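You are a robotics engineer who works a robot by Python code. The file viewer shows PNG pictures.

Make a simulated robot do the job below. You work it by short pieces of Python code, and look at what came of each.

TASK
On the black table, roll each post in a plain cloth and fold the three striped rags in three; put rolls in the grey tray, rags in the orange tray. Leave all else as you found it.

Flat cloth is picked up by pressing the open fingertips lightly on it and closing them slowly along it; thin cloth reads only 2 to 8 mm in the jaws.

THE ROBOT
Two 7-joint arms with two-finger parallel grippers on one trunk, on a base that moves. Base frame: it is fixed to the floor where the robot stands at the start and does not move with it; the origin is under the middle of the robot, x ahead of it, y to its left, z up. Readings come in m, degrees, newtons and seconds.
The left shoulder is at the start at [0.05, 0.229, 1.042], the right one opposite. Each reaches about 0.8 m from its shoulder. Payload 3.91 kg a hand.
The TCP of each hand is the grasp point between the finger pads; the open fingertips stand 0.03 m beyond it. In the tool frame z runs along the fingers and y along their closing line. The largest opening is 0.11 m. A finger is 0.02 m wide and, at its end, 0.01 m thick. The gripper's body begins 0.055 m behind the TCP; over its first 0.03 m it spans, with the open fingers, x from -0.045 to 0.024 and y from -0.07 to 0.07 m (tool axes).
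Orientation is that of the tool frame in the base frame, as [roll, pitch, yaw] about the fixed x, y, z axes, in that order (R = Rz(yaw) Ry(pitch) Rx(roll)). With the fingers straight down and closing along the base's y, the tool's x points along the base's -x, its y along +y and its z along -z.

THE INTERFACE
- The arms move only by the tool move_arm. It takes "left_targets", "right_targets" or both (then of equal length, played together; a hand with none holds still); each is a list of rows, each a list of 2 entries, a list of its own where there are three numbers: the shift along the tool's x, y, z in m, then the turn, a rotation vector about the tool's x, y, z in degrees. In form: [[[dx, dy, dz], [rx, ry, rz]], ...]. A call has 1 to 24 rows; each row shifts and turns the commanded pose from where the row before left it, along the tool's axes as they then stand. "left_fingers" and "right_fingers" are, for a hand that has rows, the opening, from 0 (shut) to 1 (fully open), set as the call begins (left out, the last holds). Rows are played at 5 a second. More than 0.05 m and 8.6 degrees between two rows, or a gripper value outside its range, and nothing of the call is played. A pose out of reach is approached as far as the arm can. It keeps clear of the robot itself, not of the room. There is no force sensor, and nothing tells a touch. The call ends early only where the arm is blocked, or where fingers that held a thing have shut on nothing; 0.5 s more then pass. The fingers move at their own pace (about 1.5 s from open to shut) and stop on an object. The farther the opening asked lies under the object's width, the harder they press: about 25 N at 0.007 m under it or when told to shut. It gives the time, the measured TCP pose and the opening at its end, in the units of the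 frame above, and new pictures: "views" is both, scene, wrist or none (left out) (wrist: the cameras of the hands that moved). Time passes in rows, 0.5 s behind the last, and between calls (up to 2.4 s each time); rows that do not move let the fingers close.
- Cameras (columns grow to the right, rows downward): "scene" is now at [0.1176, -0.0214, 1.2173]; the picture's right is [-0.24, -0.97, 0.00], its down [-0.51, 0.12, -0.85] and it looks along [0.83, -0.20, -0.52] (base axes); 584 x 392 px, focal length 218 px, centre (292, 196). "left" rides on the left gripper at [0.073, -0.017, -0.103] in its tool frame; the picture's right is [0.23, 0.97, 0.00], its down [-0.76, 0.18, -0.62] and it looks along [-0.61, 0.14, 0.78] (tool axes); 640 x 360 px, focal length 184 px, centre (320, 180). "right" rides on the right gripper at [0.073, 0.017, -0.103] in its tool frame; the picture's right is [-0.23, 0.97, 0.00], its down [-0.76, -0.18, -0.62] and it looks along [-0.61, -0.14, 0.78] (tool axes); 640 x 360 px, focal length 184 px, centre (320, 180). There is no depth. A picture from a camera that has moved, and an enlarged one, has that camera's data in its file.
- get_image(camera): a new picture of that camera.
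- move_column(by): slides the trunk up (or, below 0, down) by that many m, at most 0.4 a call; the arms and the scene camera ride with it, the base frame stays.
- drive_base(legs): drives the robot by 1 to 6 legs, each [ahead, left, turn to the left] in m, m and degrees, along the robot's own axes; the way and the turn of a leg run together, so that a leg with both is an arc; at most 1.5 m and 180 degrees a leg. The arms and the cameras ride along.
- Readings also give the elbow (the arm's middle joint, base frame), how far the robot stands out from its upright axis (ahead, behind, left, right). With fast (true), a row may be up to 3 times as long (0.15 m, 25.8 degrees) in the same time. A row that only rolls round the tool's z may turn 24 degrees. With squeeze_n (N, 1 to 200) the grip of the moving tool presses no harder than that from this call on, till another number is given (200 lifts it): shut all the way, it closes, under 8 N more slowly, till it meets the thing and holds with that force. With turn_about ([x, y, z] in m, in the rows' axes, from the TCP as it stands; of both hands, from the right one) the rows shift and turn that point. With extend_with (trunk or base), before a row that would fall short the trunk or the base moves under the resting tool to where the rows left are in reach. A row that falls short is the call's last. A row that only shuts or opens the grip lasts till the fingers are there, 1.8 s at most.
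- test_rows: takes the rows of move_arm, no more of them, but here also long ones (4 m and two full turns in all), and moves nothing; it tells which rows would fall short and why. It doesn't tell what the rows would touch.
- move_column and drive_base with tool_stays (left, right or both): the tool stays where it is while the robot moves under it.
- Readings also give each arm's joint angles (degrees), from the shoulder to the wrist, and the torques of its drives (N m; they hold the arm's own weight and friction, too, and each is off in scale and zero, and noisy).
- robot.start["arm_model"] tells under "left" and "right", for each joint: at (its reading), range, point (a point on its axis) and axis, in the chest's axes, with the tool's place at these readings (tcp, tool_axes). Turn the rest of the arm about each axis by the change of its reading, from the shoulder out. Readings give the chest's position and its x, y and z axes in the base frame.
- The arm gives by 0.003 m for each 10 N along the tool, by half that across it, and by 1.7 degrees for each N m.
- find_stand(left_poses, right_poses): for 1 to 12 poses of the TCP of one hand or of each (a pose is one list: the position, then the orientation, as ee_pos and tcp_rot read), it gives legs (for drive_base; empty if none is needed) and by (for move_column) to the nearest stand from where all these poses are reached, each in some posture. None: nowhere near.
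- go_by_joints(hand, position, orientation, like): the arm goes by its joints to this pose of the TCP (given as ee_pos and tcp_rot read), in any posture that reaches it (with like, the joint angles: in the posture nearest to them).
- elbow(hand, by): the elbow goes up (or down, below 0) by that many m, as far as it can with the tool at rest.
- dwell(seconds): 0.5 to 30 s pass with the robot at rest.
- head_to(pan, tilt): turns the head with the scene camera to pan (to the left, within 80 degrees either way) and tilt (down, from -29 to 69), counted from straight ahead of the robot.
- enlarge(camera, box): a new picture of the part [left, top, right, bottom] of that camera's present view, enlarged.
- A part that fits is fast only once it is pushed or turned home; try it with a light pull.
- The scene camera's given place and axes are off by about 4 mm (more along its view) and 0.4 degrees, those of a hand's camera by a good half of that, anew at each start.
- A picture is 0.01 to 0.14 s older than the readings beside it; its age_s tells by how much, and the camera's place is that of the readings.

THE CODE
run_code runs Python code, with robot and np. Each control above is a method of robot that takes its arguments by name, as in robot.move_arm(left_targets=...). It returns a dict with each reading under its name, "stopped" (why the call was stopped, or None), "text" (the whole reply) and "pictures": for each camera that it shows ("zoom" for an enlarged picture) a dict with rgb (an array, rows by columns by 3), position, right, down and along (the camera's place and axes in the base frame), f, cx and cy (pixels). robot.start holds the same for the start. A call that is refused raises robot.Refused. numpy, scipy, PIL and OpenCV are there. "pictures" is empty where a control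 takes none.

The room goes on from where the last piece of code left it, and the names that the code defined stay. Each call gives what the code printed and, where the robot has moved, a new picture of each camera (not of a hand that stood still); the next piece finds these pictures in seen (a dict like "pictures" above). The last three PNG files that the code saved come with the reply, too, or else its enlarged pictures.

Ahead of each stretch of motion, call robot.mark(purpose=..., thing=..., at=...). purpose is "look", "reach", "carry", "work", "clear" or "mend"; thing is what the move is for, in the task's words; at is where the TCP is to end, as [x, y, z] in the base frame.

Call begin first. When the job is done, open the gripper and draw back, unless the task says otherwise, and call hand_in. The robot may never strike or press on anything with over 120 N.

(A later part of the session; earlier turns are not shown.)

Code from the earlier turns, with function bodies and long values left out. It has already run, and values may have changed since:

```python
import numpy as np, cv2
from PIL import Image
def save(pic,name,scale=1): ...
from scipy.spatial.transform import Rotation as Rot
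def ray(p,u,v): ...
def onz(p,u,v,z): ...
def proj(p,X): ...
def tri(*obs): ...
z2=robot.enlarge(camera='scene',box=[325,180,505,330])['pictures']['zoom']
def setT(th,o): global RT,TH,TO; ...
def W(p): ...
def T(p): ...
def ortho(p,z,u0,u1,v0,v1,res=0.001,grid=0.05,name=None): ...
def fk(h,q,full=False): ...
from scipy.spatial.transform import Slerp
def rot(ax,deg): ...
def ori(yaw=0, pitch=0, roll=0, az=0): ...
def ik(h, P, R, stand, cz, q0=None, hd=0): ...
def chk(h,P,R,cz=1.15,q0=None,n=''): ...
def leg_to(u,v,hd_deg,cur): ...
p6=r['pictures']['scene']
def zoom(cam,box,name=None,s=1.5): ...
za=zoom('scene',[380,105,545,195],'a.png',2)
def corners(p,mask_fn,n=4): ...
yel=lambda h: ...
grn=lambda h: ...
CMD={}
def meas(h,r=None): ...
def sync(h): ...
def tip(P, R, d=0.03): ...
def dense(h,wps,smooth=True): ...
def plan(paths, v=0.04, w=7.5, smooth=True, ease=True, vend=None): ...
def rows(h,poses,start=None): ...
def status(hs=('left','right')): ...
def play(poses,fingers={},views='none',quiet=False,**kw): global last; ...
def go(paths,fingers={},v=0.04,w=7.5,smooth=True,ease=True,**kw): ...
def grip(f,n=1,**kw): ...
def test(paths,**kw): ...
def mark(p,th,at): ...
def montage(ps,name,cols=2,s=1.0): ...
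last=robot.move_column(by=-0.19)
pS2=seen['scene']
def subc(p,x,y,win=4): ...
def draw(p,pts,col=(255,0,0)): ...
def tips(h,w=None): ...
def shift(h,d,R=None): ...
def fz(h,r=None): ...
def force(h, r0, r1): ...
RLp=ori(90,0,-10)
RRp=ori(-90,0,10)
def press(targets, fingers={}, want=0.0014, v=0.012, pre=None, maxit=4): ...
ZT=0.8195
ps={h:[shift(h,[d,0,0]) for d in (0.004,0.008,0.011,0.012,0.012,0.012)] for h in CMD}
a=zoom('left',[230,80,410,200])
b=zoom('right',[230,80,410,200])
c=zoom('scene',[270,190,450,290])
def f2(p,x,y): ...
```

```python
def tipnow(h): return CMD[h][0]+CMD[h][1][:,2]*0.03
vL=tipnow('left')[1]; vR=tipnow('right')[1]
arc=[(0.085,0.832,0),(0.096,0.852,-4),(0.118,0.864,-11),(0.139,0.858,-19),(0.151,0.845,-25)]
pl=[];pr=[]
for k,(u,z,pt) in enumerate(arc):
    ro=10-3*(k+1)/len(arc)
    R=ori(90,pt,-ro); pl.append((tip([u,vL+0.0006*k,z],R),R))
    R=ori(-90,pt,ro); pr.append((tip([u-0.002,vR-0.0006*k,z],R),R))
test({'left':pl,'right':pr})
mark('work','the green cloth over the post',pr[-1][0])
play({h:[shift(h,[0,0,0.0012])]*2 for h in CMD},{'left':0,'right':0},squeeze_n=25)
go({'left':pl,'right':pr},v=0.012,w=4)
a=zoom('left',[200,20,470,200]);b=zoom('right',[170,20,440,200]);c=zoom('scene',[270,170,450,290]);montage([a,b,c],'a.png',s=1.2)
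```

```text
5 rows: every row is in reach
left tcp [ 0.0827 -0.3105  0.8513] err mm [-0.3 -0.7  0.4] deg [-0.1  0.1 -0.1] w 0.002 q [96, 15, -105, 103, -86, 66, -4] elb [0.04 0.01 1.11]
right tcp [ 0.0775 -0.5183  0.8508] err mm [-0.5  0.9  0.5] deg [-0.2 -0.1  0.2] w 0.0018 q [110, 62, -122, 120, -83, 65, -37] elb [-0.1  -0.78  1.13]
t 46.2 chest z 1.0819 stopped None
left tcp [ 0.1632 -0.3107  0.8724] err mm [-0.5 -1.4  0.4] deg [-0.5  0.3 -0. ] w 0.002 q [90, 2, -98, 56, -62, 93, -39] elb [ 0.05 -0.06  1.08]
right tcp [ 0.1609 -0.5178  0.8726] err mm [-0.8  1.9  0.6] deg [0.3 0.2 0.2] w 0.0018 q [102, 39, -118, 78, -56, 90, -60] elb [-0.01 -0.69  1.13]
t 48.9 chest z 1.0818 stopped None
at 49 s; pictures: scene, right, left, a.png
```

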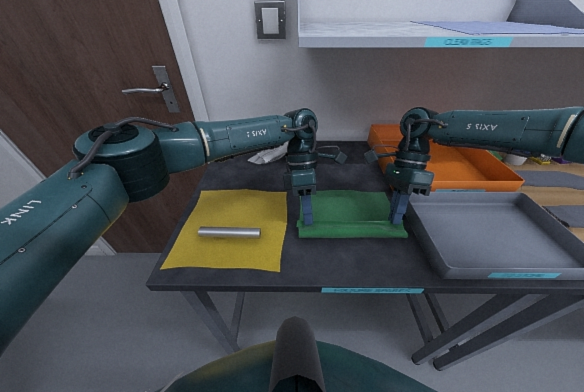

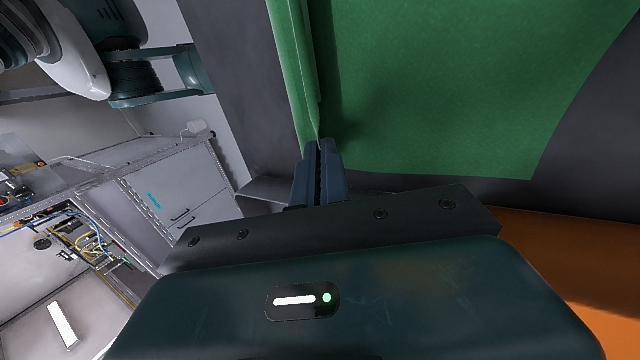

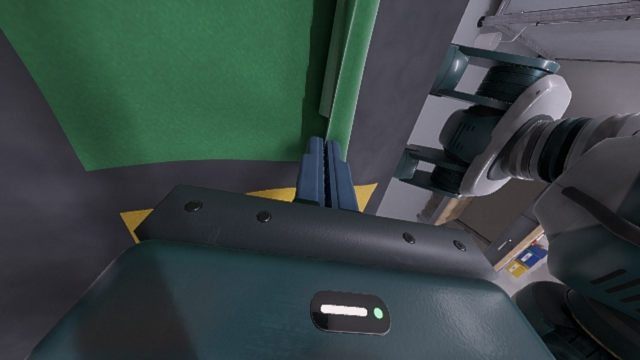

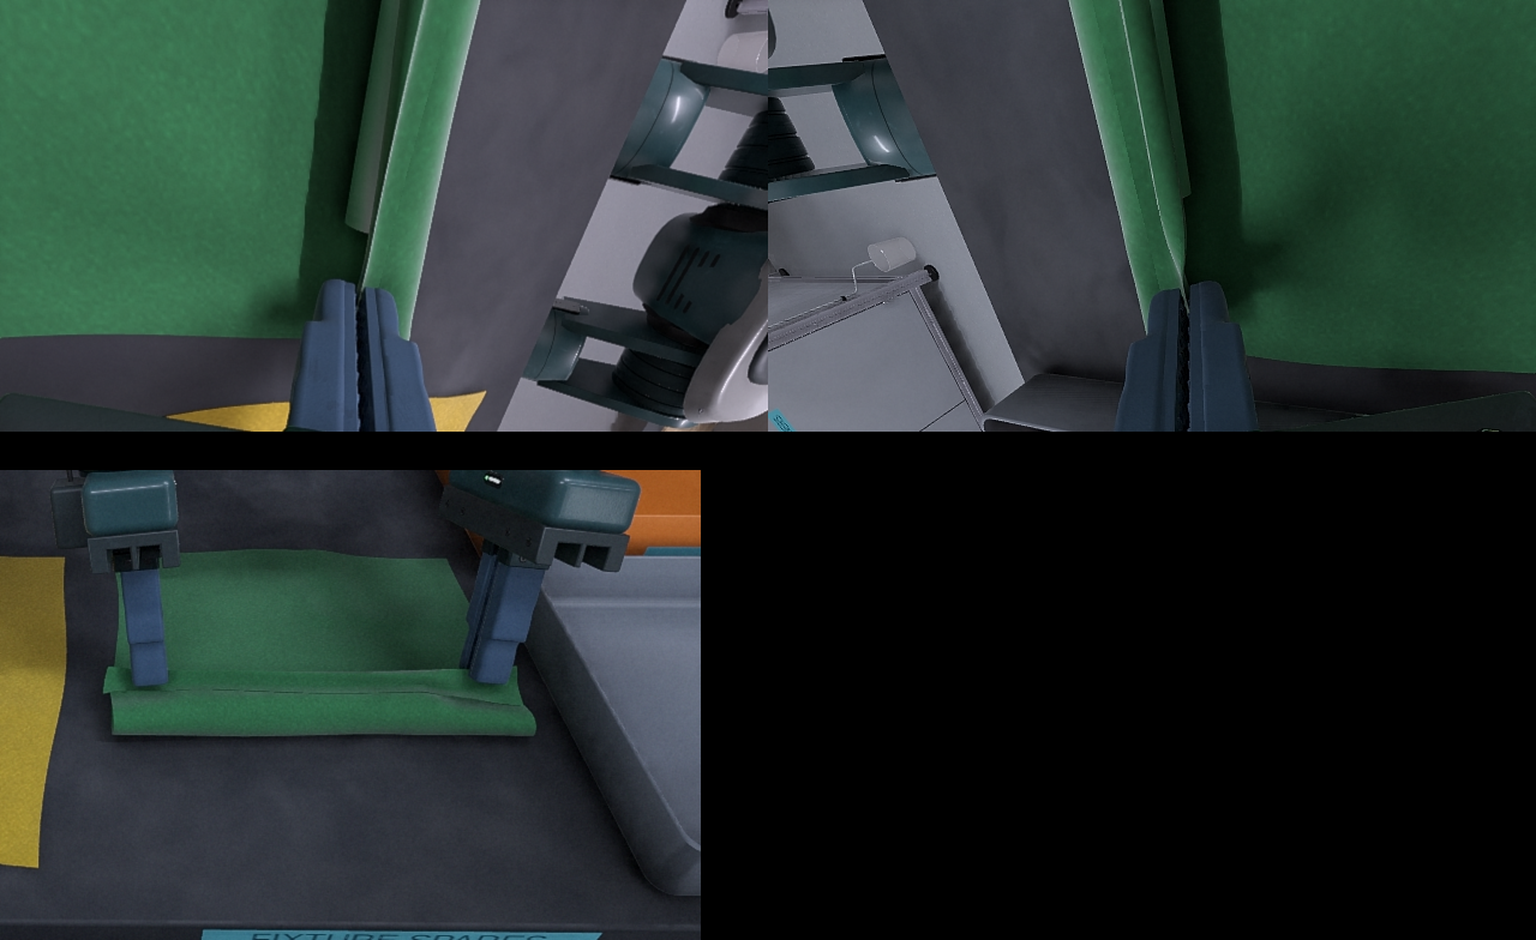

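```python
def rayT(p,x,y):
    o,d=ray(p,x,y); return T(o),RT.T@d
def tangent_u(p,x,y,r,side,zc=None):
    # centre u of a cylinder along v (radius r, centre height zc) whose outline passes the pixel; side=+1 far outline, -1 near outline
    o,d=rayT(p,x,y); zc=ZT+0.0005+r if zc is None else zc
    X=o+d*(zc-o[2])/d[2]; return X[0]-side*r*np.hypot(d[0],d[2])/abs(d[2]),X[1]
print('post L',tangent_u(a,346/1.2,215/1.2,0.0125,1),tangent_u(a,378/1.2,5/1.2,0.0125,1))
print('post R',tangent_u(b,(1190-768)/1.2,190/1.2,0.0125,1),tangent_u(b,(1163-768)/1.2,5/1.2,0.0125,1))
print('back L',tangent_u(a,437/1.2,200/1.2,0.013,-1),'back R',tangent_u(b,(1112-768)/1.2,190/1.2,0.013,-1),'scene',tangent_u(c,300/1.2,(736-470)/1.2,0.013,-1))
print('far edge',T(onz(c,300/1.2,(550-470)/1.2,ZT)))
zoom('left',[480,170,640,300],'b.png',1.5);zoom('right',[0,100,220,360],'c.png',1.5);
```

```text
post L (np.float64(0.13543748732654026), np.float64(-0.34285696774859575)) (np.float64(0.1361361085286875), np.float64(-0.39610495454761785))
post R (np.float64(0.13612017078196034), np.float64(-0.47776493440575624)) (np.float64(0.1367342544200173), np.float64(-0.4325354454231175))
back L (np.float64(0.13166547301992845), np.float64(-0.3504555676820056)) back R (np.float64(0.13713929771408195), np.float64(-0.4750806186377991)) scene (np.float64(0.13062430476780068), np.float64(-0.4064222340498534))
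far edge [ 0.2995 -0.4424  0.8195]
at 49 s; pictures: b.png, c.png
```

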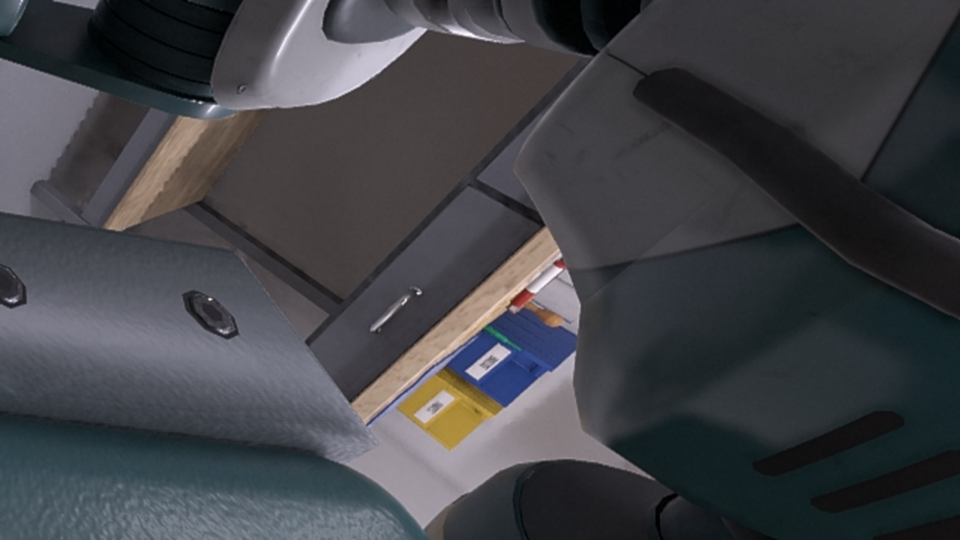

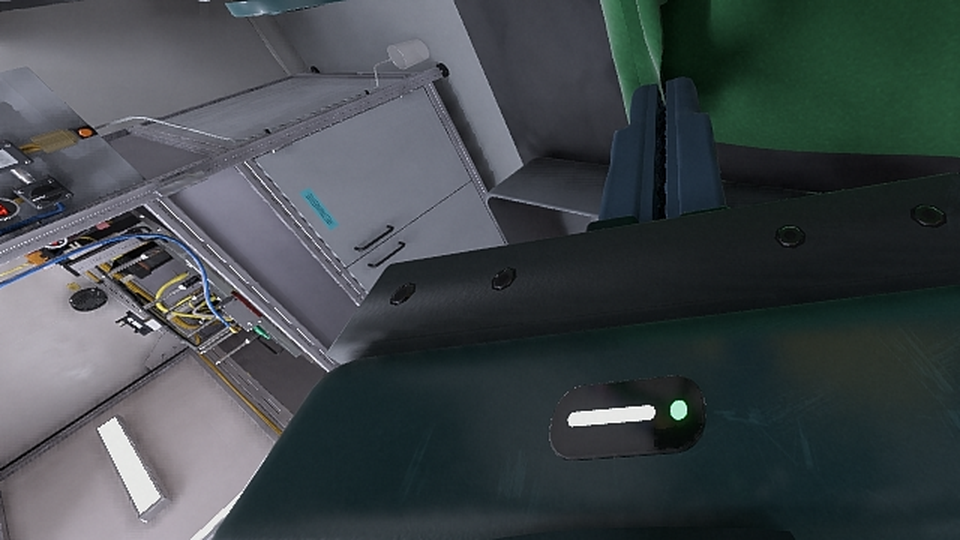

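```python
mark('work','the green cloth over the post',shift('right',[0.005,0,-0.008])[0])
go({h:[shift(h,[0.005,0,-0.008])] for h in CMD},v=0.005,quiet=True)
mark('clear','the green cloth',shift('right',[0.02,0,0.03])[0])
play({h:[shift(h,d) for d in ([0,0,0],[0.002,0,0],[0.008,0,0.001],[0.015,0,0.008],[0.019,0,0.022],[0.02,0,0.03])] for h in CMD},{'left':0.024,'right':0.024},squeeze_n=200)
a=zoom('left',[200,0,470,180]);b=zoom('right',[170,0,440,180]);c=zoom('scene',[280,190,430,270]);montage([a,b,c],'a.png',s=1.2)
```

```text
left tcp [ 0.188  -0.3101  0.8941] err mm [-0.7 -0.8  0.1] deg [ 0.   0.3 -0.1] w 0.024 q [91, -3, -97, 45, -61, 98, -44] elb [ 0.05 -0.08  1.08]
right tcp [ 0.1864 -0.5197  0.894 ] err mm [-0.3 -0.   0. ] deg [-0.1  0.1  0.1] w 0.0238 q [103, 35, -118, 69, -54, 95, -63] elb [ 0.   -0.67  1.13]
t 52.1 chest z 1.0822 stopped None
at 52 s; pictures: scene, right, left, a.png
```

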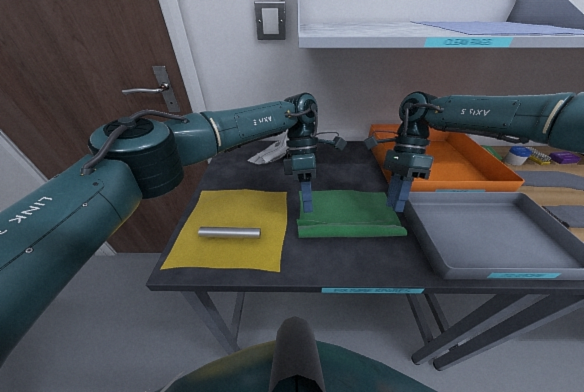

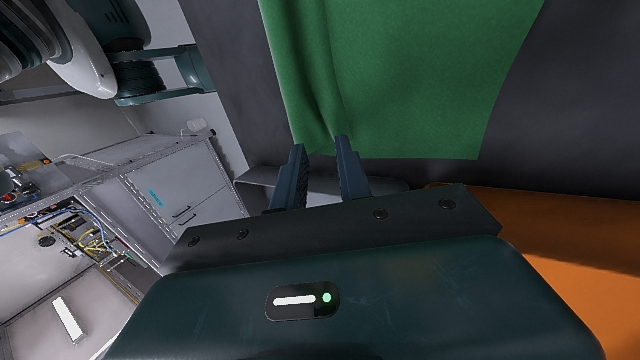

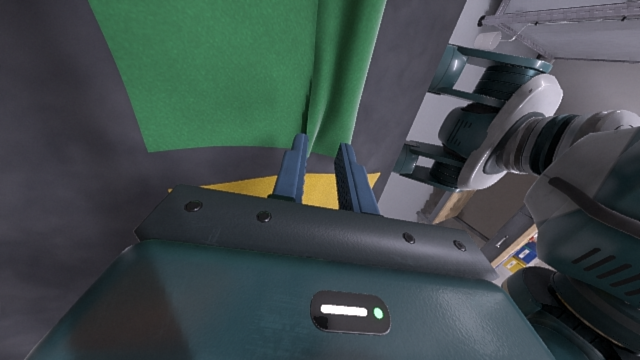

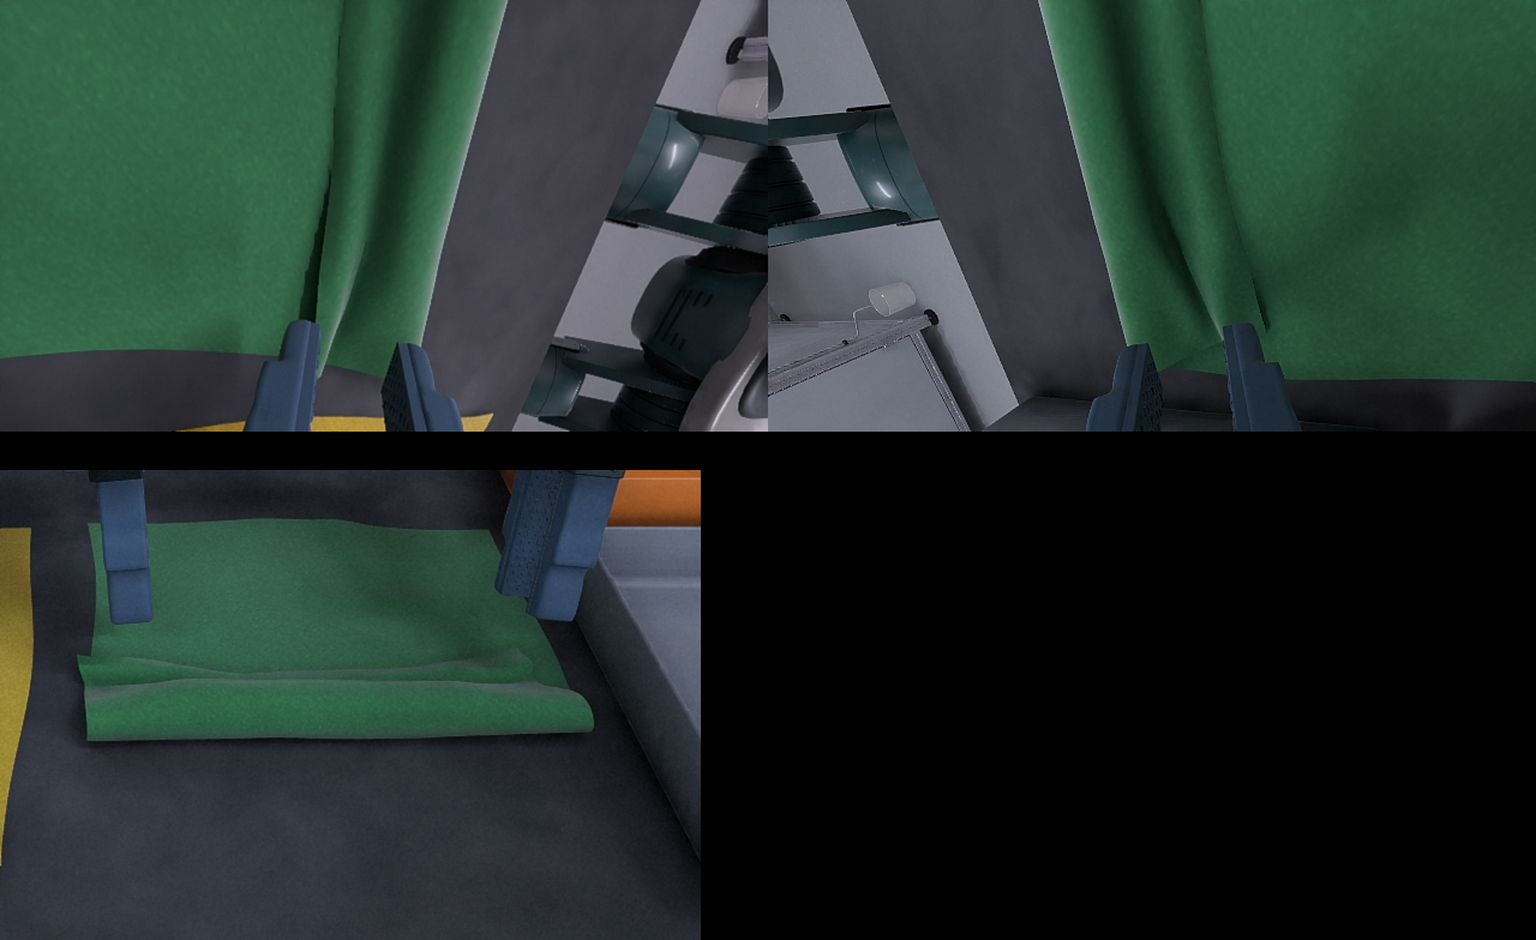

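```python
c2=zoom('scene',[270,120,440,230])
im=np.asarray(c2['rgb']).astype(np.uint8).copy(); im=cv2.resize(im,None,fx=2,fy=2,interpolation=cv2.INTER_CUBIC)
for h in ('left','right'):
    P,R=meas(h)
    for x in (-0.07,-0.06,-0.045,-0.024,0.024):
        for z in (-0.055,-0.085,-0.12):
            q=proj(c2,W(P+R@[x,0.02*(1 if h=='left' else -1),z]))[0]*2; cv2.circle(im,(int(q[0]),int(q[1])),2,(255,0,0),-1)
Image.fromarray(im).save('a.png')
cp=T(last['chest position']); st=(cp[0],cp[1]); print(cp)
def swivel(h,P,R,cz,st=st):
    out=[]
    for q in ([100,30,-120,110,-150,60,100],[60,30,-60,110,-150,60,100],[40,20,-20,110,150,60,-100],[60,30,-60,110,30,-60,-80],[90,30,-100,110,10,-60,-80],[20,20,0,100,90,-40,-150],[20,20,0,100,-90,40,30]):
        s=ik(h,P,R,st,cz,q)
        if s[1]<1: out.append((np.round(s[0]).astype(int).tolist(),np.round(s[2],2).tolist()))
    return out
for u in (0.13,0.22,0.33):
    R=ori(180,57); print(u)
    for o in swivel('right',tip([u,-0.415,0.845],R),R,1.082): print('  ',o)
```

```text
[-0.3072 -0.282   1.0822]
0.13
   ([108, 27, -138, 139, -162, 85, 133], [0.02, -0.64, 1.15])
   ([108, 27, -138, 139, -162, 85, 133], [0.02, -0.64, 1.15])
   ([-13, -21, -16, 139, 156, 70, -6], [-0.3, -0.39, 0.8])
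   ([54, 45, -84, 139, 1, -94, -94], [-0.07, -0.71, 0.95])
   ([81, 42, -111, 139, 9, -92, -74], [-0.02, -0.7, 1.04])
   ([5, 18, -35, 139, -17, -87, -144], [-0.21, -0.6, 0.79])
   ([108, 27, -138, 139, -162, 85, 133], [0.02, -0.64, 1.15])
0.22
   ([97, 36, -122, 122, -162, 74, 111], [0.0, -0.68, 1.1])
   ([95, 37, -121, 122, -162, 74, 110], [0.0, -0.68, 1.1])
   ([5, -21, -8, 122, 160, 71, -5], [-0.21, -0.4, 0.8])
   ([59, 42, -80, 122, 9, -81, -99], [-0.05, -0.7, 0.96])
   ([85, 41, -109, 122, 15, -77, -79], [-0.01, -0.7, 1.05])
   ([19, 18, -33, 122, -8, -82, -142], [-0.14, -0.6, 0.81])
   ([95, 37, -121, 122, -162, 74, 110], [0.0, -0.68, 1.1])
0.33
   ([96, 30, -120, 98, -155, 57, 103], [0.02, -0.65, 1.1])
   ([72, 35, -87, 98, -162, 65, 80], [-0.01, -0.67, 1.0])
   ([24, -21, 1, 98, 161, 64, -5], [-0.12, -0.4, 0.83])
   ([65, 34, -79, 98, 16, -66, -106], [-0.01, -0.67, 0.97])
   ([86, 34, -106, 98, 22, -60, -87], [0.01, -0.67, 1.06])
   ([34, 15, -33, 98, -1, -71, -143], [-0.07, -0.58, 0.84])
   ([72, 35, -87, 98, -162, 65, 80], [-0.01, -0.67, 1.0])
at 52 s; pictures: a.png
```

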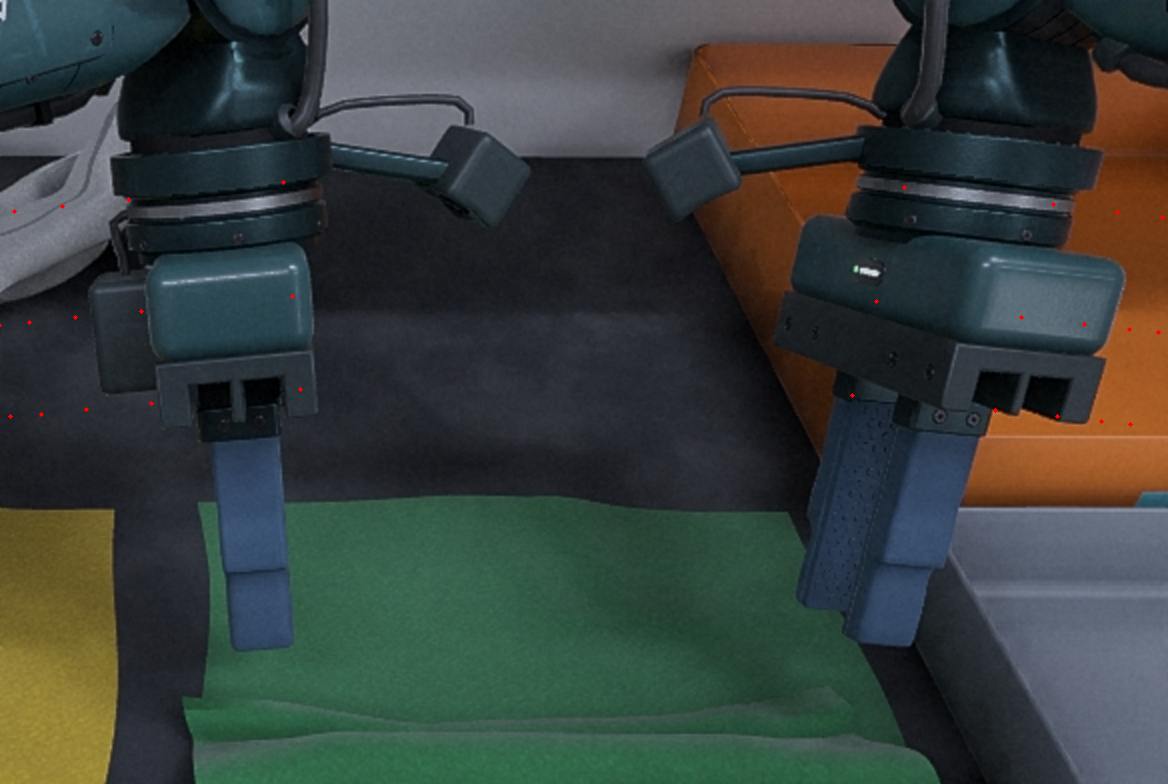

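```python
AL=27
def kpose(K,al=AL,az=0):
    R=ori(180,90-al,az=az); return (np.array(K)+R[:,0]*0.01-R[:,2]*0.03,R)
def stroke(uc,v,r,travel,al=AL,dl=0.0015,az=0,b0=0):
    a=np.radians(al); zc=ZT+r; out=[]; rr=r-dl; Z=rot('z',az)
    def Kp(du,z): return np.array([uc,v,0])+Z@[du,0,0]+[0,0,z]
    for b in np.radians(np.linspace(b0,al,3)):
        out.append(kpose(Kp(r*(b-np.radians(b0))+rr*np.sin(b),zc+rr*np.cos(b)),al,az))
    d0=r*(a-np.radians(b0)); S=travel-d0
    for s in np.linspace(0,S,5)[1:]:
        out.append(kpose(Kp(d0+s+rr*np.sin(a)+s*np.cos(a),zc+rr*np.cos(a)-s*np.sin(a)),al,az))
    return out
S=stroke(0.138,-0.412,0.0137,0.055)
for P,R in S: print(P+R[:,2]*0.03-R[:,0]*0.01)
for h in ('left','right'):
  for v in (-0.412,-0.13):
    for K in ([0.138,v,0.85],[0.34,v,0.825]):
        P,R=kpose(K); s=ik(h,P,R,st,1.082,[100,20,-110,110,-140,70,100]); print(h,K,np.round(s[0]),round(s[1],1),np.round(s[2],2))
```

```text
[ 0.138  -0.412   0.8454]
[ 0.1441 -0.412   0.8451]
[ 0.15   -0.412   0.8441]
[ 0.1729 -0.412   0.8386]
[ 0.1959 -0.412   0.8331]
[ 0.2188 -0.412   0.8275]
[ 0.2418 -0.412   0.822 ]
left [0.138, -0.412, 0.85] [  90.  -15. -113.   98. -149.   99.  121.] 0.0 [ 0.04 -0.15  1.07]
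left [0.34, -0.412, 0.825] [  84.  -16. -115.   54. -150.   63.  102.] 0.0 [ 0.03 -0.16  1.04]
left [0.138, -0.13, 0.85] [ 115.   21. -145.  139. -162.   86.  141.] 14.4 [0.02 0.05 1.19]
left [0.34, -0.13, 0.825] [ 108.   18. -145.   95. -162.   50.  131.] 5.3 [0.03 0.03 1.16]
right [0.138, -0.412, 0.85] [ 114.   16. -145.  138. -162.   87.  144.] 2.8 [ 0.02 -0.59  1.19]
right [0.34, -0.412, 0.825] [ 105.   18. -140.   95. -162.   53.  128.] 0.0 [ 0.04 -0.6   1.14]
right [0.138, -0.13, 0.85] [  90.  -18. -112.   93. -148.   98.  120.] 0.0 [ 0.03 -0.4   1.07]
right [0.34, -0.13, 0.825] [  82.  -21. -114.   47. -150.   61.  100.] 0.0 [ 0.02 -0.38  1.04]
at 52 s; pictures: none, as the robot has not moved
```

```python
import itertools
def handpts(h,w):
    pts=[[x,s*y,0.03] for x in(-0.01,0.01) for y in (w/2,w/2+0.01) for s in(-1,1)]
    pts+=[[x,y,z] for x in(-0.024,0.024) for y in(-0.07,0,0.07) for z in(-0.055,-0.085,-0.11)]
    pts+=[[-0.046,y,z] for y in(-0.025,0.025) for z in(-0.055,-0.1)]
    s=-1 if h=='left' else 1
    pts+=[[x,s*y,z] for x in(0.068,0.102) for y in(0,0.04) for z in(-0.098,-0.135)]
    pts+=[[0.045*np.cos(a),0.045*np.sin(a),z] for a in np.arange(0,6.28,0.785) for z in(-0.13,-0.19)]+[[0,0,-0.24]]
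    return np.array(pts)
def clear(paths,ws={},**kw):
    ps=plan(paths,**kw); n=len(next(iter(ps.values()))); 
    X={h:np.array([(ps[h][i] if h in ps else CMD[h])[0]+handpts(h,ws.get(h,last[h+'_grip_width']))@(ps[h][i] if h in ps else CMD[h])[1].T for i in range(n)]) for h in CMD}
    d=[np.min(np.linalg.norm(X['left'][i][:,None]-X['right'][i][None],axis=2)) for i in range(n)]
    for h in ps:
        x=X[h].reshape(-1,3); u=x[(x[:,0]>0.265)&(x[:,1]<-0.275)&(x[:,2]<1.31)]
        print(h,'lowest tip %.3f body %.3f'%(X[h][:,:8,2].min(),X[h][:,8:,2].min()),'highest under shelf',None if not len(u) else round(u[:,2].max(),3),'max u %.3f'%x[:,0].max())
    print('rows',n,'hand gap %.3f'%min(d))
S=stroke(0.138,-0.411,0.0137,0.05)
pre=(S[0][0]+[-0.004,0,0.014],S[0][1])
Rm=Slerp([0,1],Rot.from_matrix([CMD['left'][1],pre[1]]))(0.5).as_matrix()
Rpark=ori(-90,10,0)
paths={'left':[(tip([0.15,-0.36,0.885],Rm),Rm),pre],'right':[([0.18,-0.585,0.93],ori(-90,-5,3)),([0.18,-0.61,0.93],Rpark)]}
clear(paths,{'left':0.07}); test(paths)
mark('reach','the post in the green cloth',S[0][0])
go(paths,{'left':0.07,'right':0.055})
a=zoom('left',[170,20,470,200]);c=zoom('scene',[280,170,450,290]);montage([draw(a,tips('left')),c],'a.png',s=1.2)
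ortho(a,ZT+0.02,0.08,0.32,-0.56,-0.27,res=0.0004,grid=0.02,name='b.png');
```

```text
left lowest tip 0.851 body 0.866 highest under shelf 1.116 max u 0.299
right lowest tip 0.861 body 0.917 highest under shelf 1.127 max u 0.303
rows 17 hand gap 0.035
17 rows: every row is in reach
left tcp [ 0.1112 -0.4116  0.882 ] err mm [-0.6 -0.6  0.1] deg [0.1 0.2 0.1] w 0.0705 q [96, -17, -114, 99, -143, 97, 125] elb [ 0.03 -0.16  1.1 ]
right tcp [ 0.1794 -0.6103  0.9301] err mm [-0.6 -0.3  0.1] deg [0.2 0.1 0. ] w 0.0548 q [119, 61, -121, 102, -84, 74, -52] elb [-0.1  -0.77  1.15]
t 56.0 chest z 1.0817 stopped None
at 56 s; pictures: scene, right, left, a.png, b.png
```

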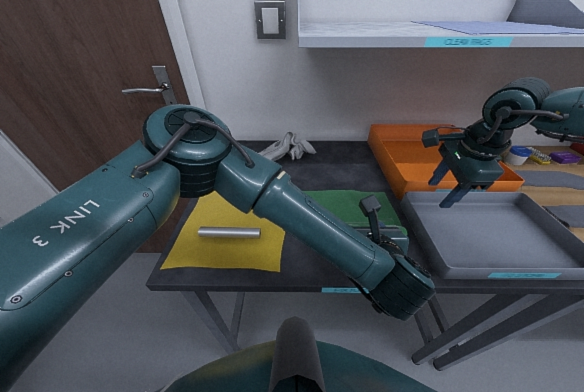

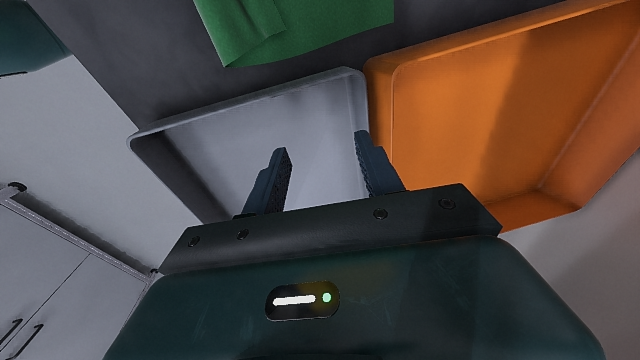

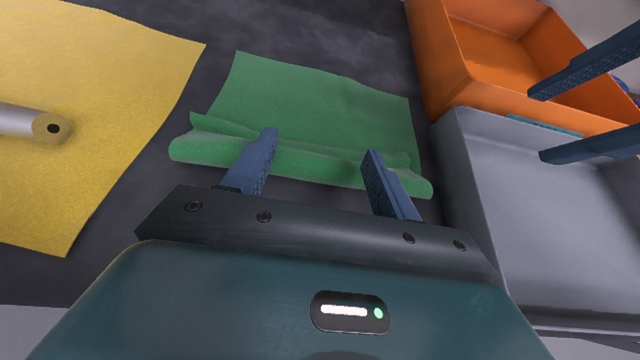

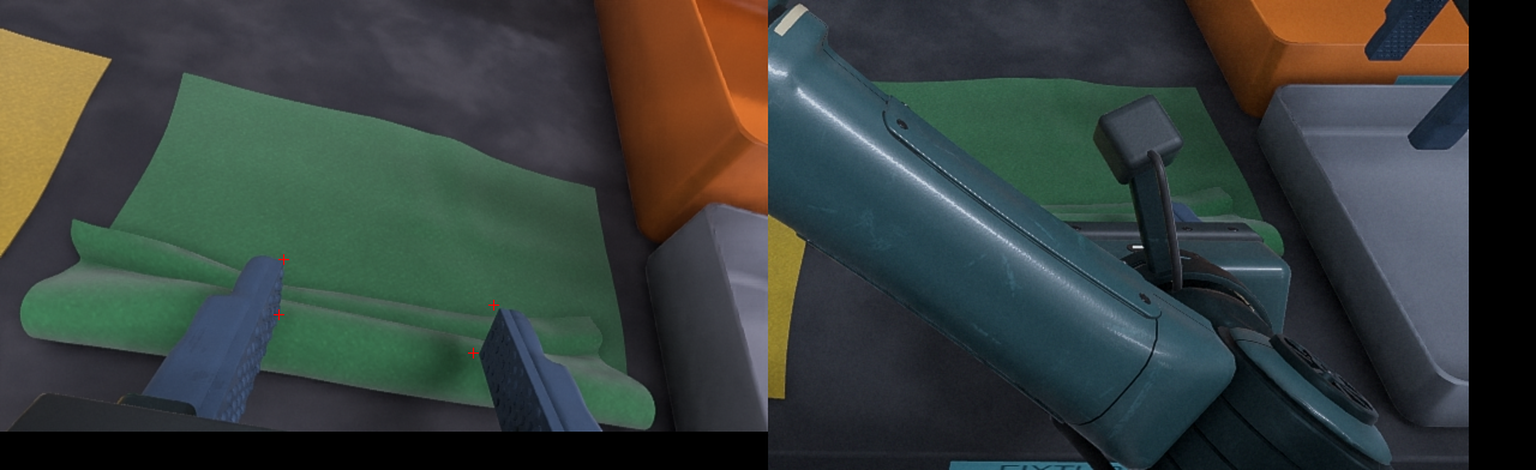

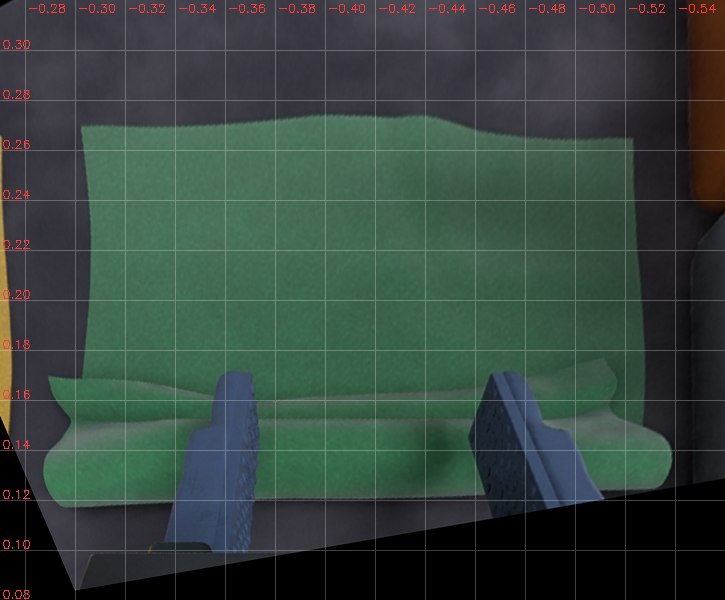

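```python
S=stroke(0.139,-0.411,0.0137,0.05)
ra=last
mark('work','roll the post in the green cloth',S[-1][0])
go({'left':[S[0]]},v=0.008); print(force('left',ra,last))
a0=zoom('left',[170,20,470,200])
go({'left':S[1:5]},v=0.008,smooth=False); print(force('left',ra,last))
a=zoom('left',[150,40,470,220]);b=zoom('right',[170,0,400,110]);montage([a0,a,b],'a.png',s=1.2)
```

```text
left tcp [ 0.1163 -0.4116  0.8679] err mm [-0.5 -0.6 -0. ] deg [0.1 0.1 0.1] w 0.0705 q [94, -17, -116, 97, -144, 95, 125] elb [ 0.03 -0.16  1.1 ]
t 57.1 chest z 1.0817 stopped None
[-1.1948  1.1283  0.8125]
left tcp [ 0.1703 -0.411   0.8587] err mm [ 0.3 -0.   2. ] deg [ 0.1 -0.1  0.2] w 0.0705 q [93, -15, -118, 89, -147, 87, 121] elb [ 0.04 -0.15  1.09]
t 59.2 chest z 1.0818 stopped None
[-0.3072 -0.6875 -6.4944]
at 59 s; pictures: scene, left, a.png
```

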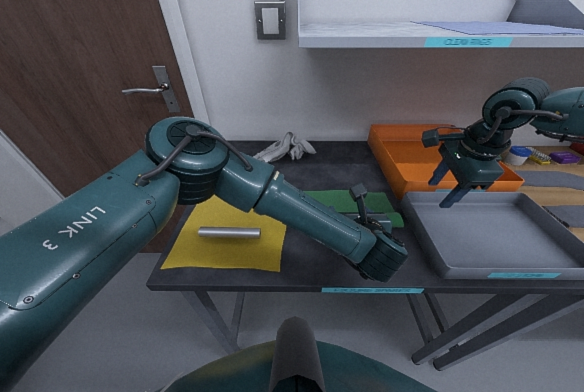

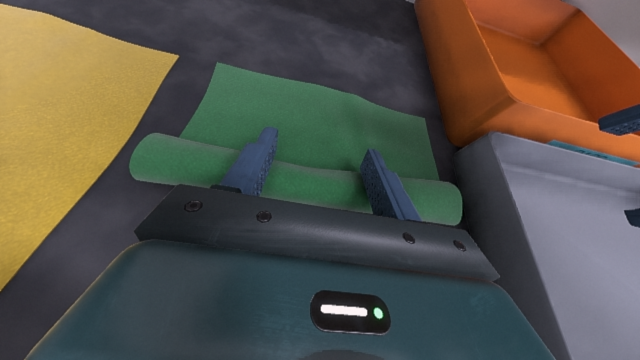

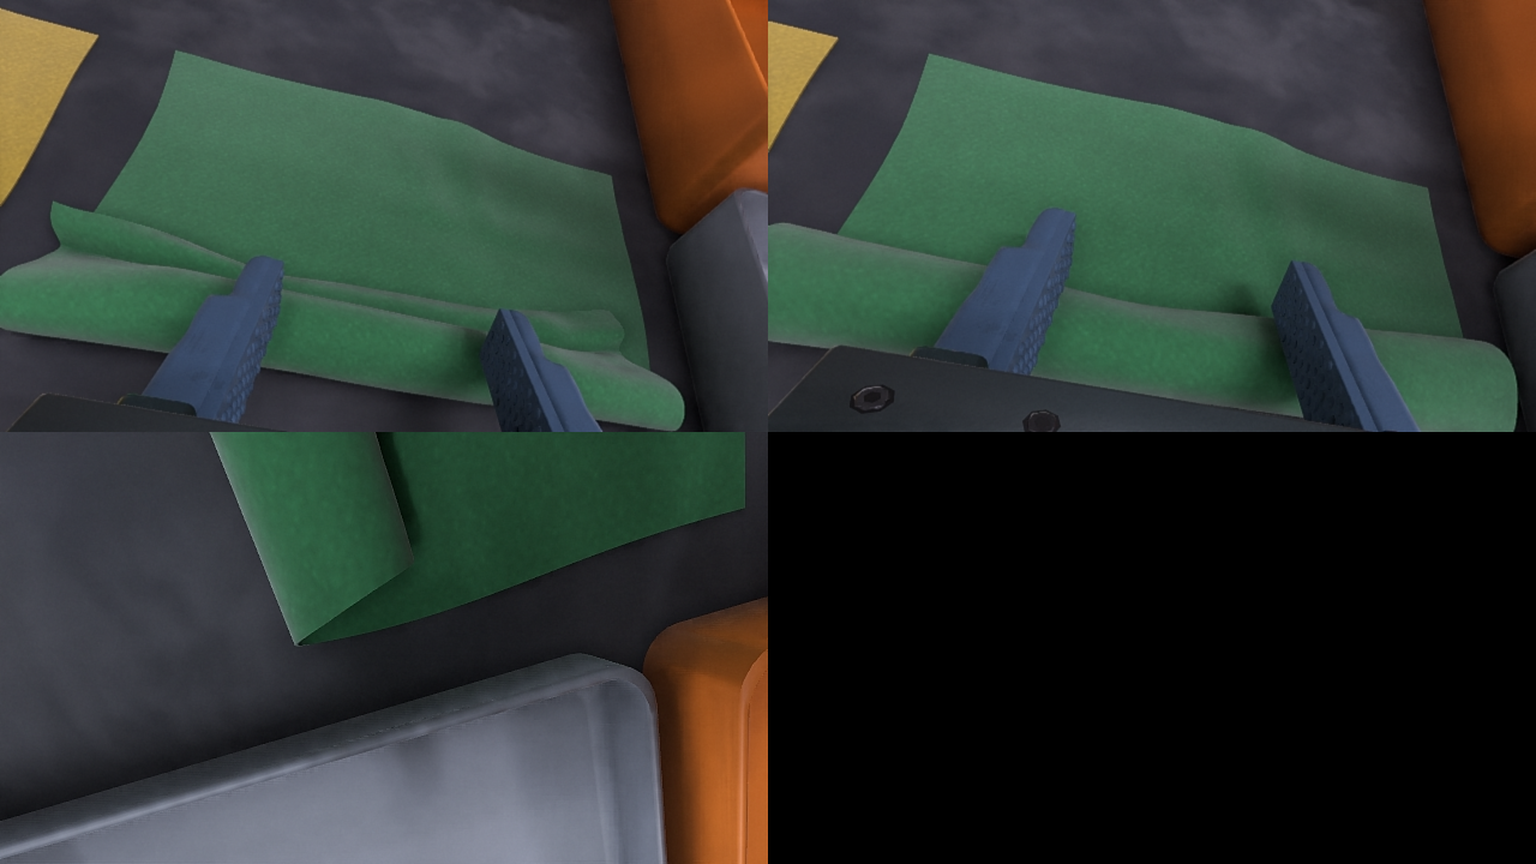

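```python
go({'left':S[5:]},v=0.012,smooth=False); print(force('left',ra,last))
b0=zoom('right',[170,0,400,110])
S2=stroke(0.189,-0.411,0.0147,0.054)
def back(Sn,h,lift=0.008,**kw):
    P,R=CMD[h]; n=R[:,0]
    return go({h:[(P+n*0.008,R),(Sn[0][0]+[0.012,0,lift+0.001],Sn[0][1]),(Sn[0][0]+[0,0,lift],Sn[0][1])]},v=0.02,**kw)
back(S2,'left')
a=zoom('left',[130,40,500,240]);b=zoom('right',[170,0,400,110]);montage([b0,a,b],'a.png',s=1.2)
ortho(a,ZT+0.0147,0.12,0.32,-0.56,-0.27,res=0.0004,grid=0.02,name='b.png');
```

```text
left tcp [ 0.212  -0.4108  0.8484] err mm [0.8 0.2 1.6] deg [-0.   0.1  0.1] w 0.0705 q [92, -15, -120, 81, -147, 79, 118] elb [ 0.04 -0.15  1.08]
t 60.5 chest z 1.082 stopped None
[ 0.6687 -1.4675 -4.2549]
left tcp [ 0.1664 -0.4111  0.8777] err mm [-0.4 -0.1 -0.2] deg [-0.   0.2  0. ] w 0.0705 q [96, -15, -116, 91, -145, 88, 120] elb [ 0.04 -0.15  1.1 ]
t 62.1 chest z 1.082 stopped None
at 62 s; pictures: scene, left, a.png, b.png
```

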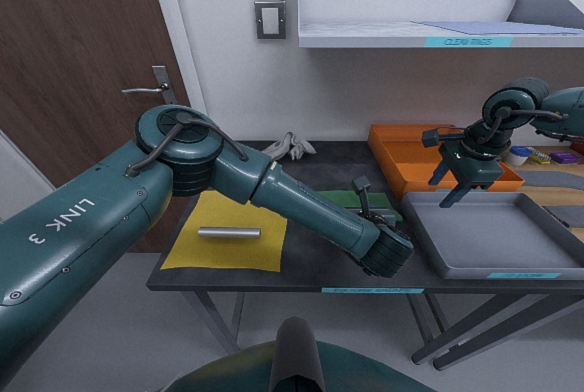

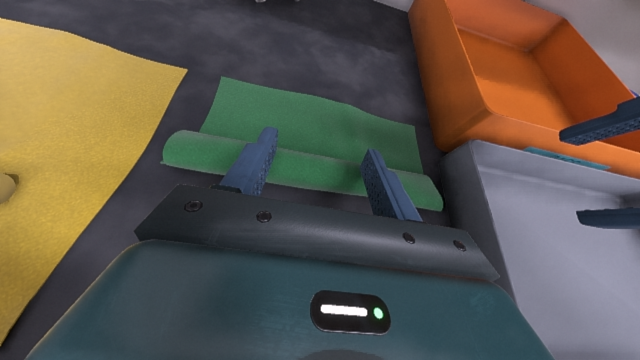

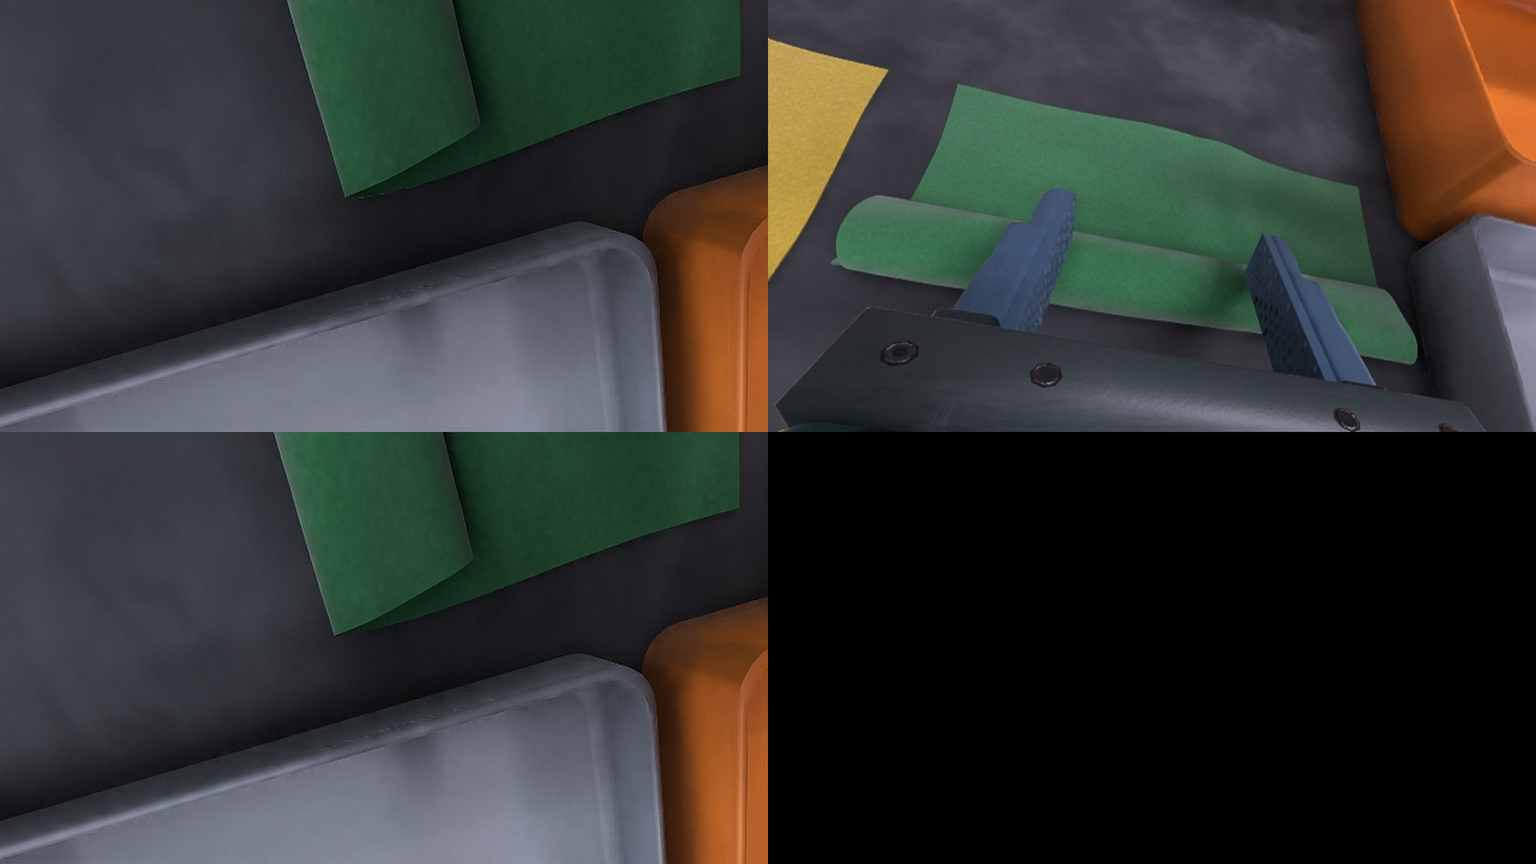

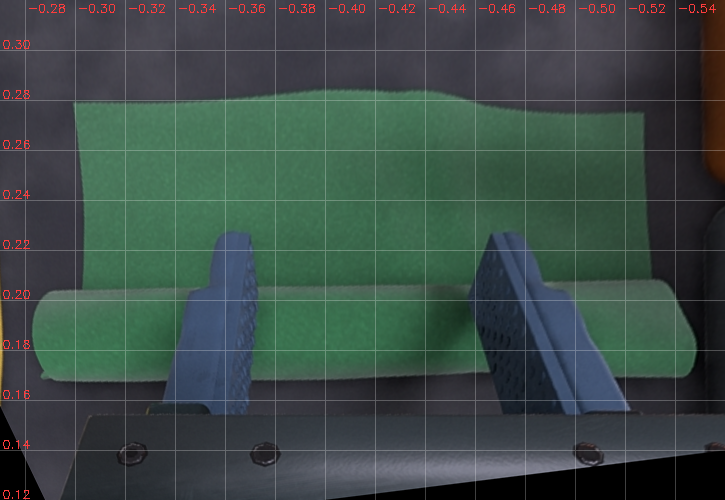

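```python
S2=stroke(0.1875,-0.411,0.0143,0.053)
mark('work','roll the post in the green cloth',S2[-1][0])
go({'left':S2},v=0.012,smooth=False); print(force('left',ra,last))
S3=stroke(0.240,-0.411,0.015,0.053)
back(S3,'left')
a=zoom('left',[130,40,500,240]);b=zoom('right',[220,0,450,110]);montage([a,b],'a.png',s=1.2)
ortho(a,ZT+0.015,0.16,0.34,-0.56,-0.27,res=0.0004,grid=0.02,name='b.png');
```

```text
left tcp [ 0.2647 -0.4113  0.8464] err mm [-0.6 -0.3 -0.3] deg [-0.   0.2  0.1] w 0.0705 q [90, -16, -121, 69, -147, 70, 112] elb [ 0.04 -0.15  1.07]
t 64.6 chest z 1.0819 stopped None
[ 2.0224 -0.8357  2.109 ]
left tcp [ 0.2178 -0.4115  0.8783] err mm [-0.  -0.5 -0.2] deg [-0.   0.1  0.1] w 0.0705 q [96, -14, -118, 82, -144, 79, 116] elb [ 0.04 -0.14  1.1 ]
t 66.2 chest z 1.0824 stopped None
at 67 s; pictures: scene, left, a.png, b.png
```

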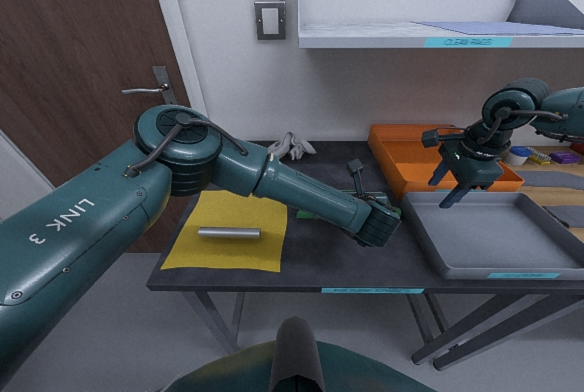

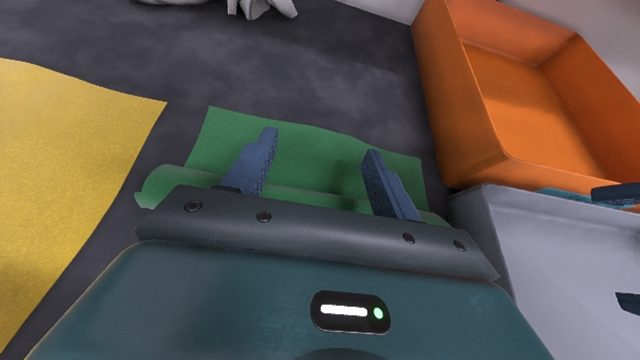

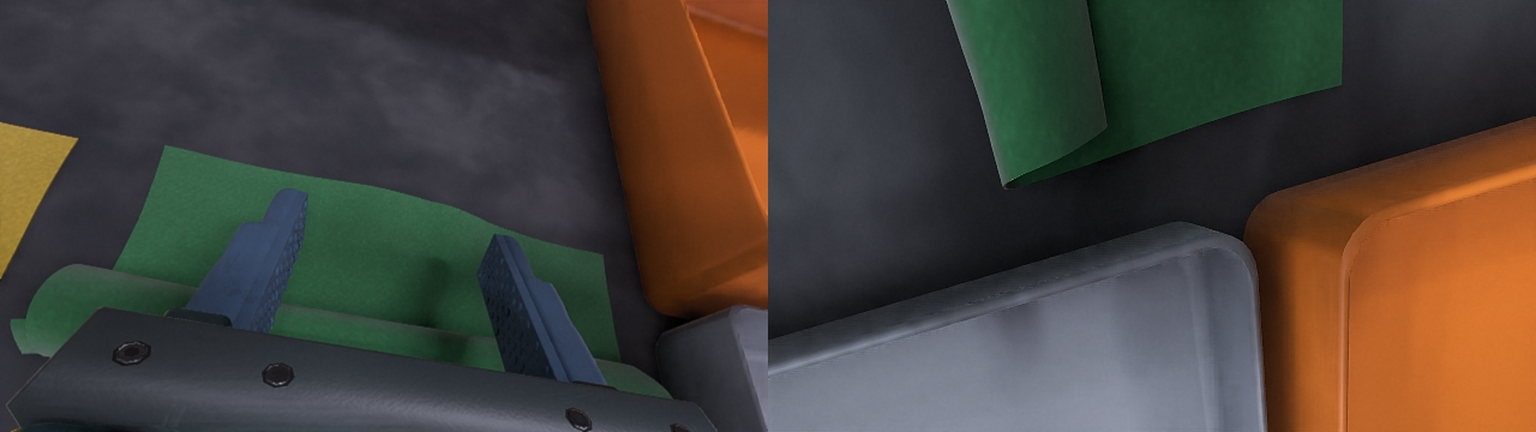

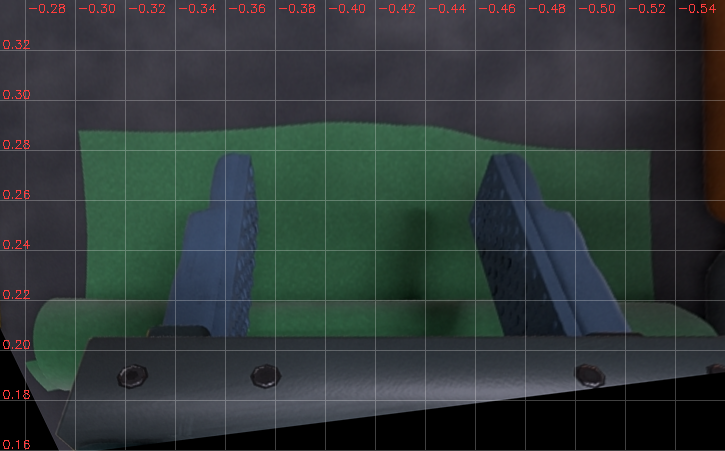

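```python
def stroke2(uc,v,r,travel,al=AL,dl=0.003,s0=0.004,az=0,extra=0.001):
    a=np.radians(al); zc=ZT+r; out=[]; Z=rot('z',az)
    for f in np.linspace(0,1,5):
        s=f*travel; rr=r-dl-extra*f
        out.append(kpose(np.array([uc,v,0])+Z@[s+rr*np.sin(a)+(s+s0)*np.cos(a),0,0]+[0,0,zc+rr*np.cos(a)-(s+s0)*np.sin(a)],al,az))
    return out
def Kof(P,R): return P+R[:,2]*0.03-R[:,0]*0.01
print(tangent_u(b,(1100-768)/1.2,80/1.2,0.0155,1),tangent_u(b,(972-768)/1.2,80/1.2,0.0155,-1))
S3=stroke2(0.2035,-0.411,0.0143,0.045)
print(Kof(*S3[0]),Kof(*S3[-1]))
mark('work','roll the post in the green cloth',S3[-1][0])
rb=last
go({'left':[(S3[0][0]+[0,0,0.014],S3[0][1]),S3[0]]},v=[0.02,0.008]); print(force('left',rb,last))
```

```text
(np.float64(0.19852577935929547), np.float64(-0.5307654110395149)) (np.float64(0.19908004526780343), np.float64(-0.5239032652042759))
[ 0.2122 -0.411   0.8421] [ 0.2968 -0.411   0.8207]
left tcp [ 0.19   -0.4115  0.8654] err mm [-0.  -0.5  0.8] deg [-0.  -0.   0.1] w 0.0705 q [94, -15, -118, 86, -146, 83, 119] elb [ 0.04 -0.15  1.1 ]
t 68.6 chest z 1.0824 stopped None
[-1.8512  0.4552 -2.7484]
at 69 s; pictures: scene, left
```

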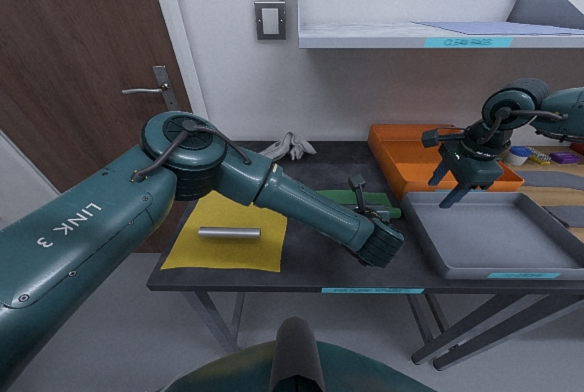

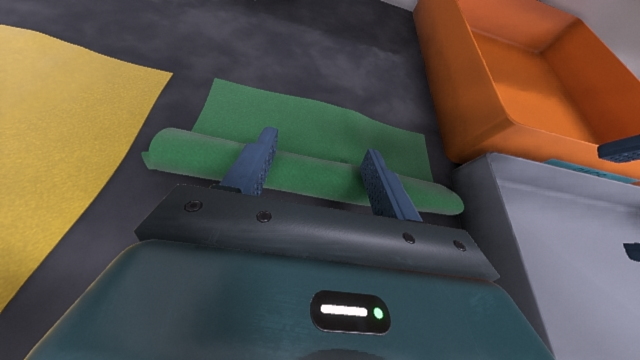

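```python
def line(K0,travel,al=AL,n=4):
    a=np.radians(al); return [kpose(np.array(K0)+f*travel*np.array([1+np.cos(a),0,-np.sin(a)]),al) for f in np.linspace(0,1,n+1)]
S3=line([0.2108,-0.411,0.8412],0.042)
go({'left':S3[:3]},v=0.012,smooth=False); F=force('left',rb,last); print(F)
a0=zoom('left',[130,40,500,240])
if meas('left')[0][2]-CMD['left'][0][2]>0.0005:
    go({'left':S3[3:]},v=0.012,smooth=False); print(force('left',rb,last))
a=zoom('left',[130,40,500,240]);b=zoom('right',[220,0,450,110]);montage([a0,a,b],'a.png',s=1.2)
```

```text
left tcp [ 0.2278 -0.4117  0.857 ] err mm [-0.6 -0.7  2.8] deg [ 0.1 -0.1 -0. ] w 0.0705 q [92, -15, -120, 78, -147, 77, 116] elb [ 0.04 -0.15  1.08]
t 70.1 chest z 1.0823 stopped None
[ 0.5473 -0.7798 -6.5779]
left tcp [ 0.2679 -0.4111  0.8466] err mm [-0.2 -0.1  1.9] deg [0.2 0.2 0.1] w 0.0703 q [90, -16, -120, 68, -147, 70, 112] elb [ 0.04 -0.15  1.07]
t 71.4 chest z 1.0823 stopped None
[-1.4778  0.4048 -2.873 ]
at 71 s; pictures: scene, left, a.png
```

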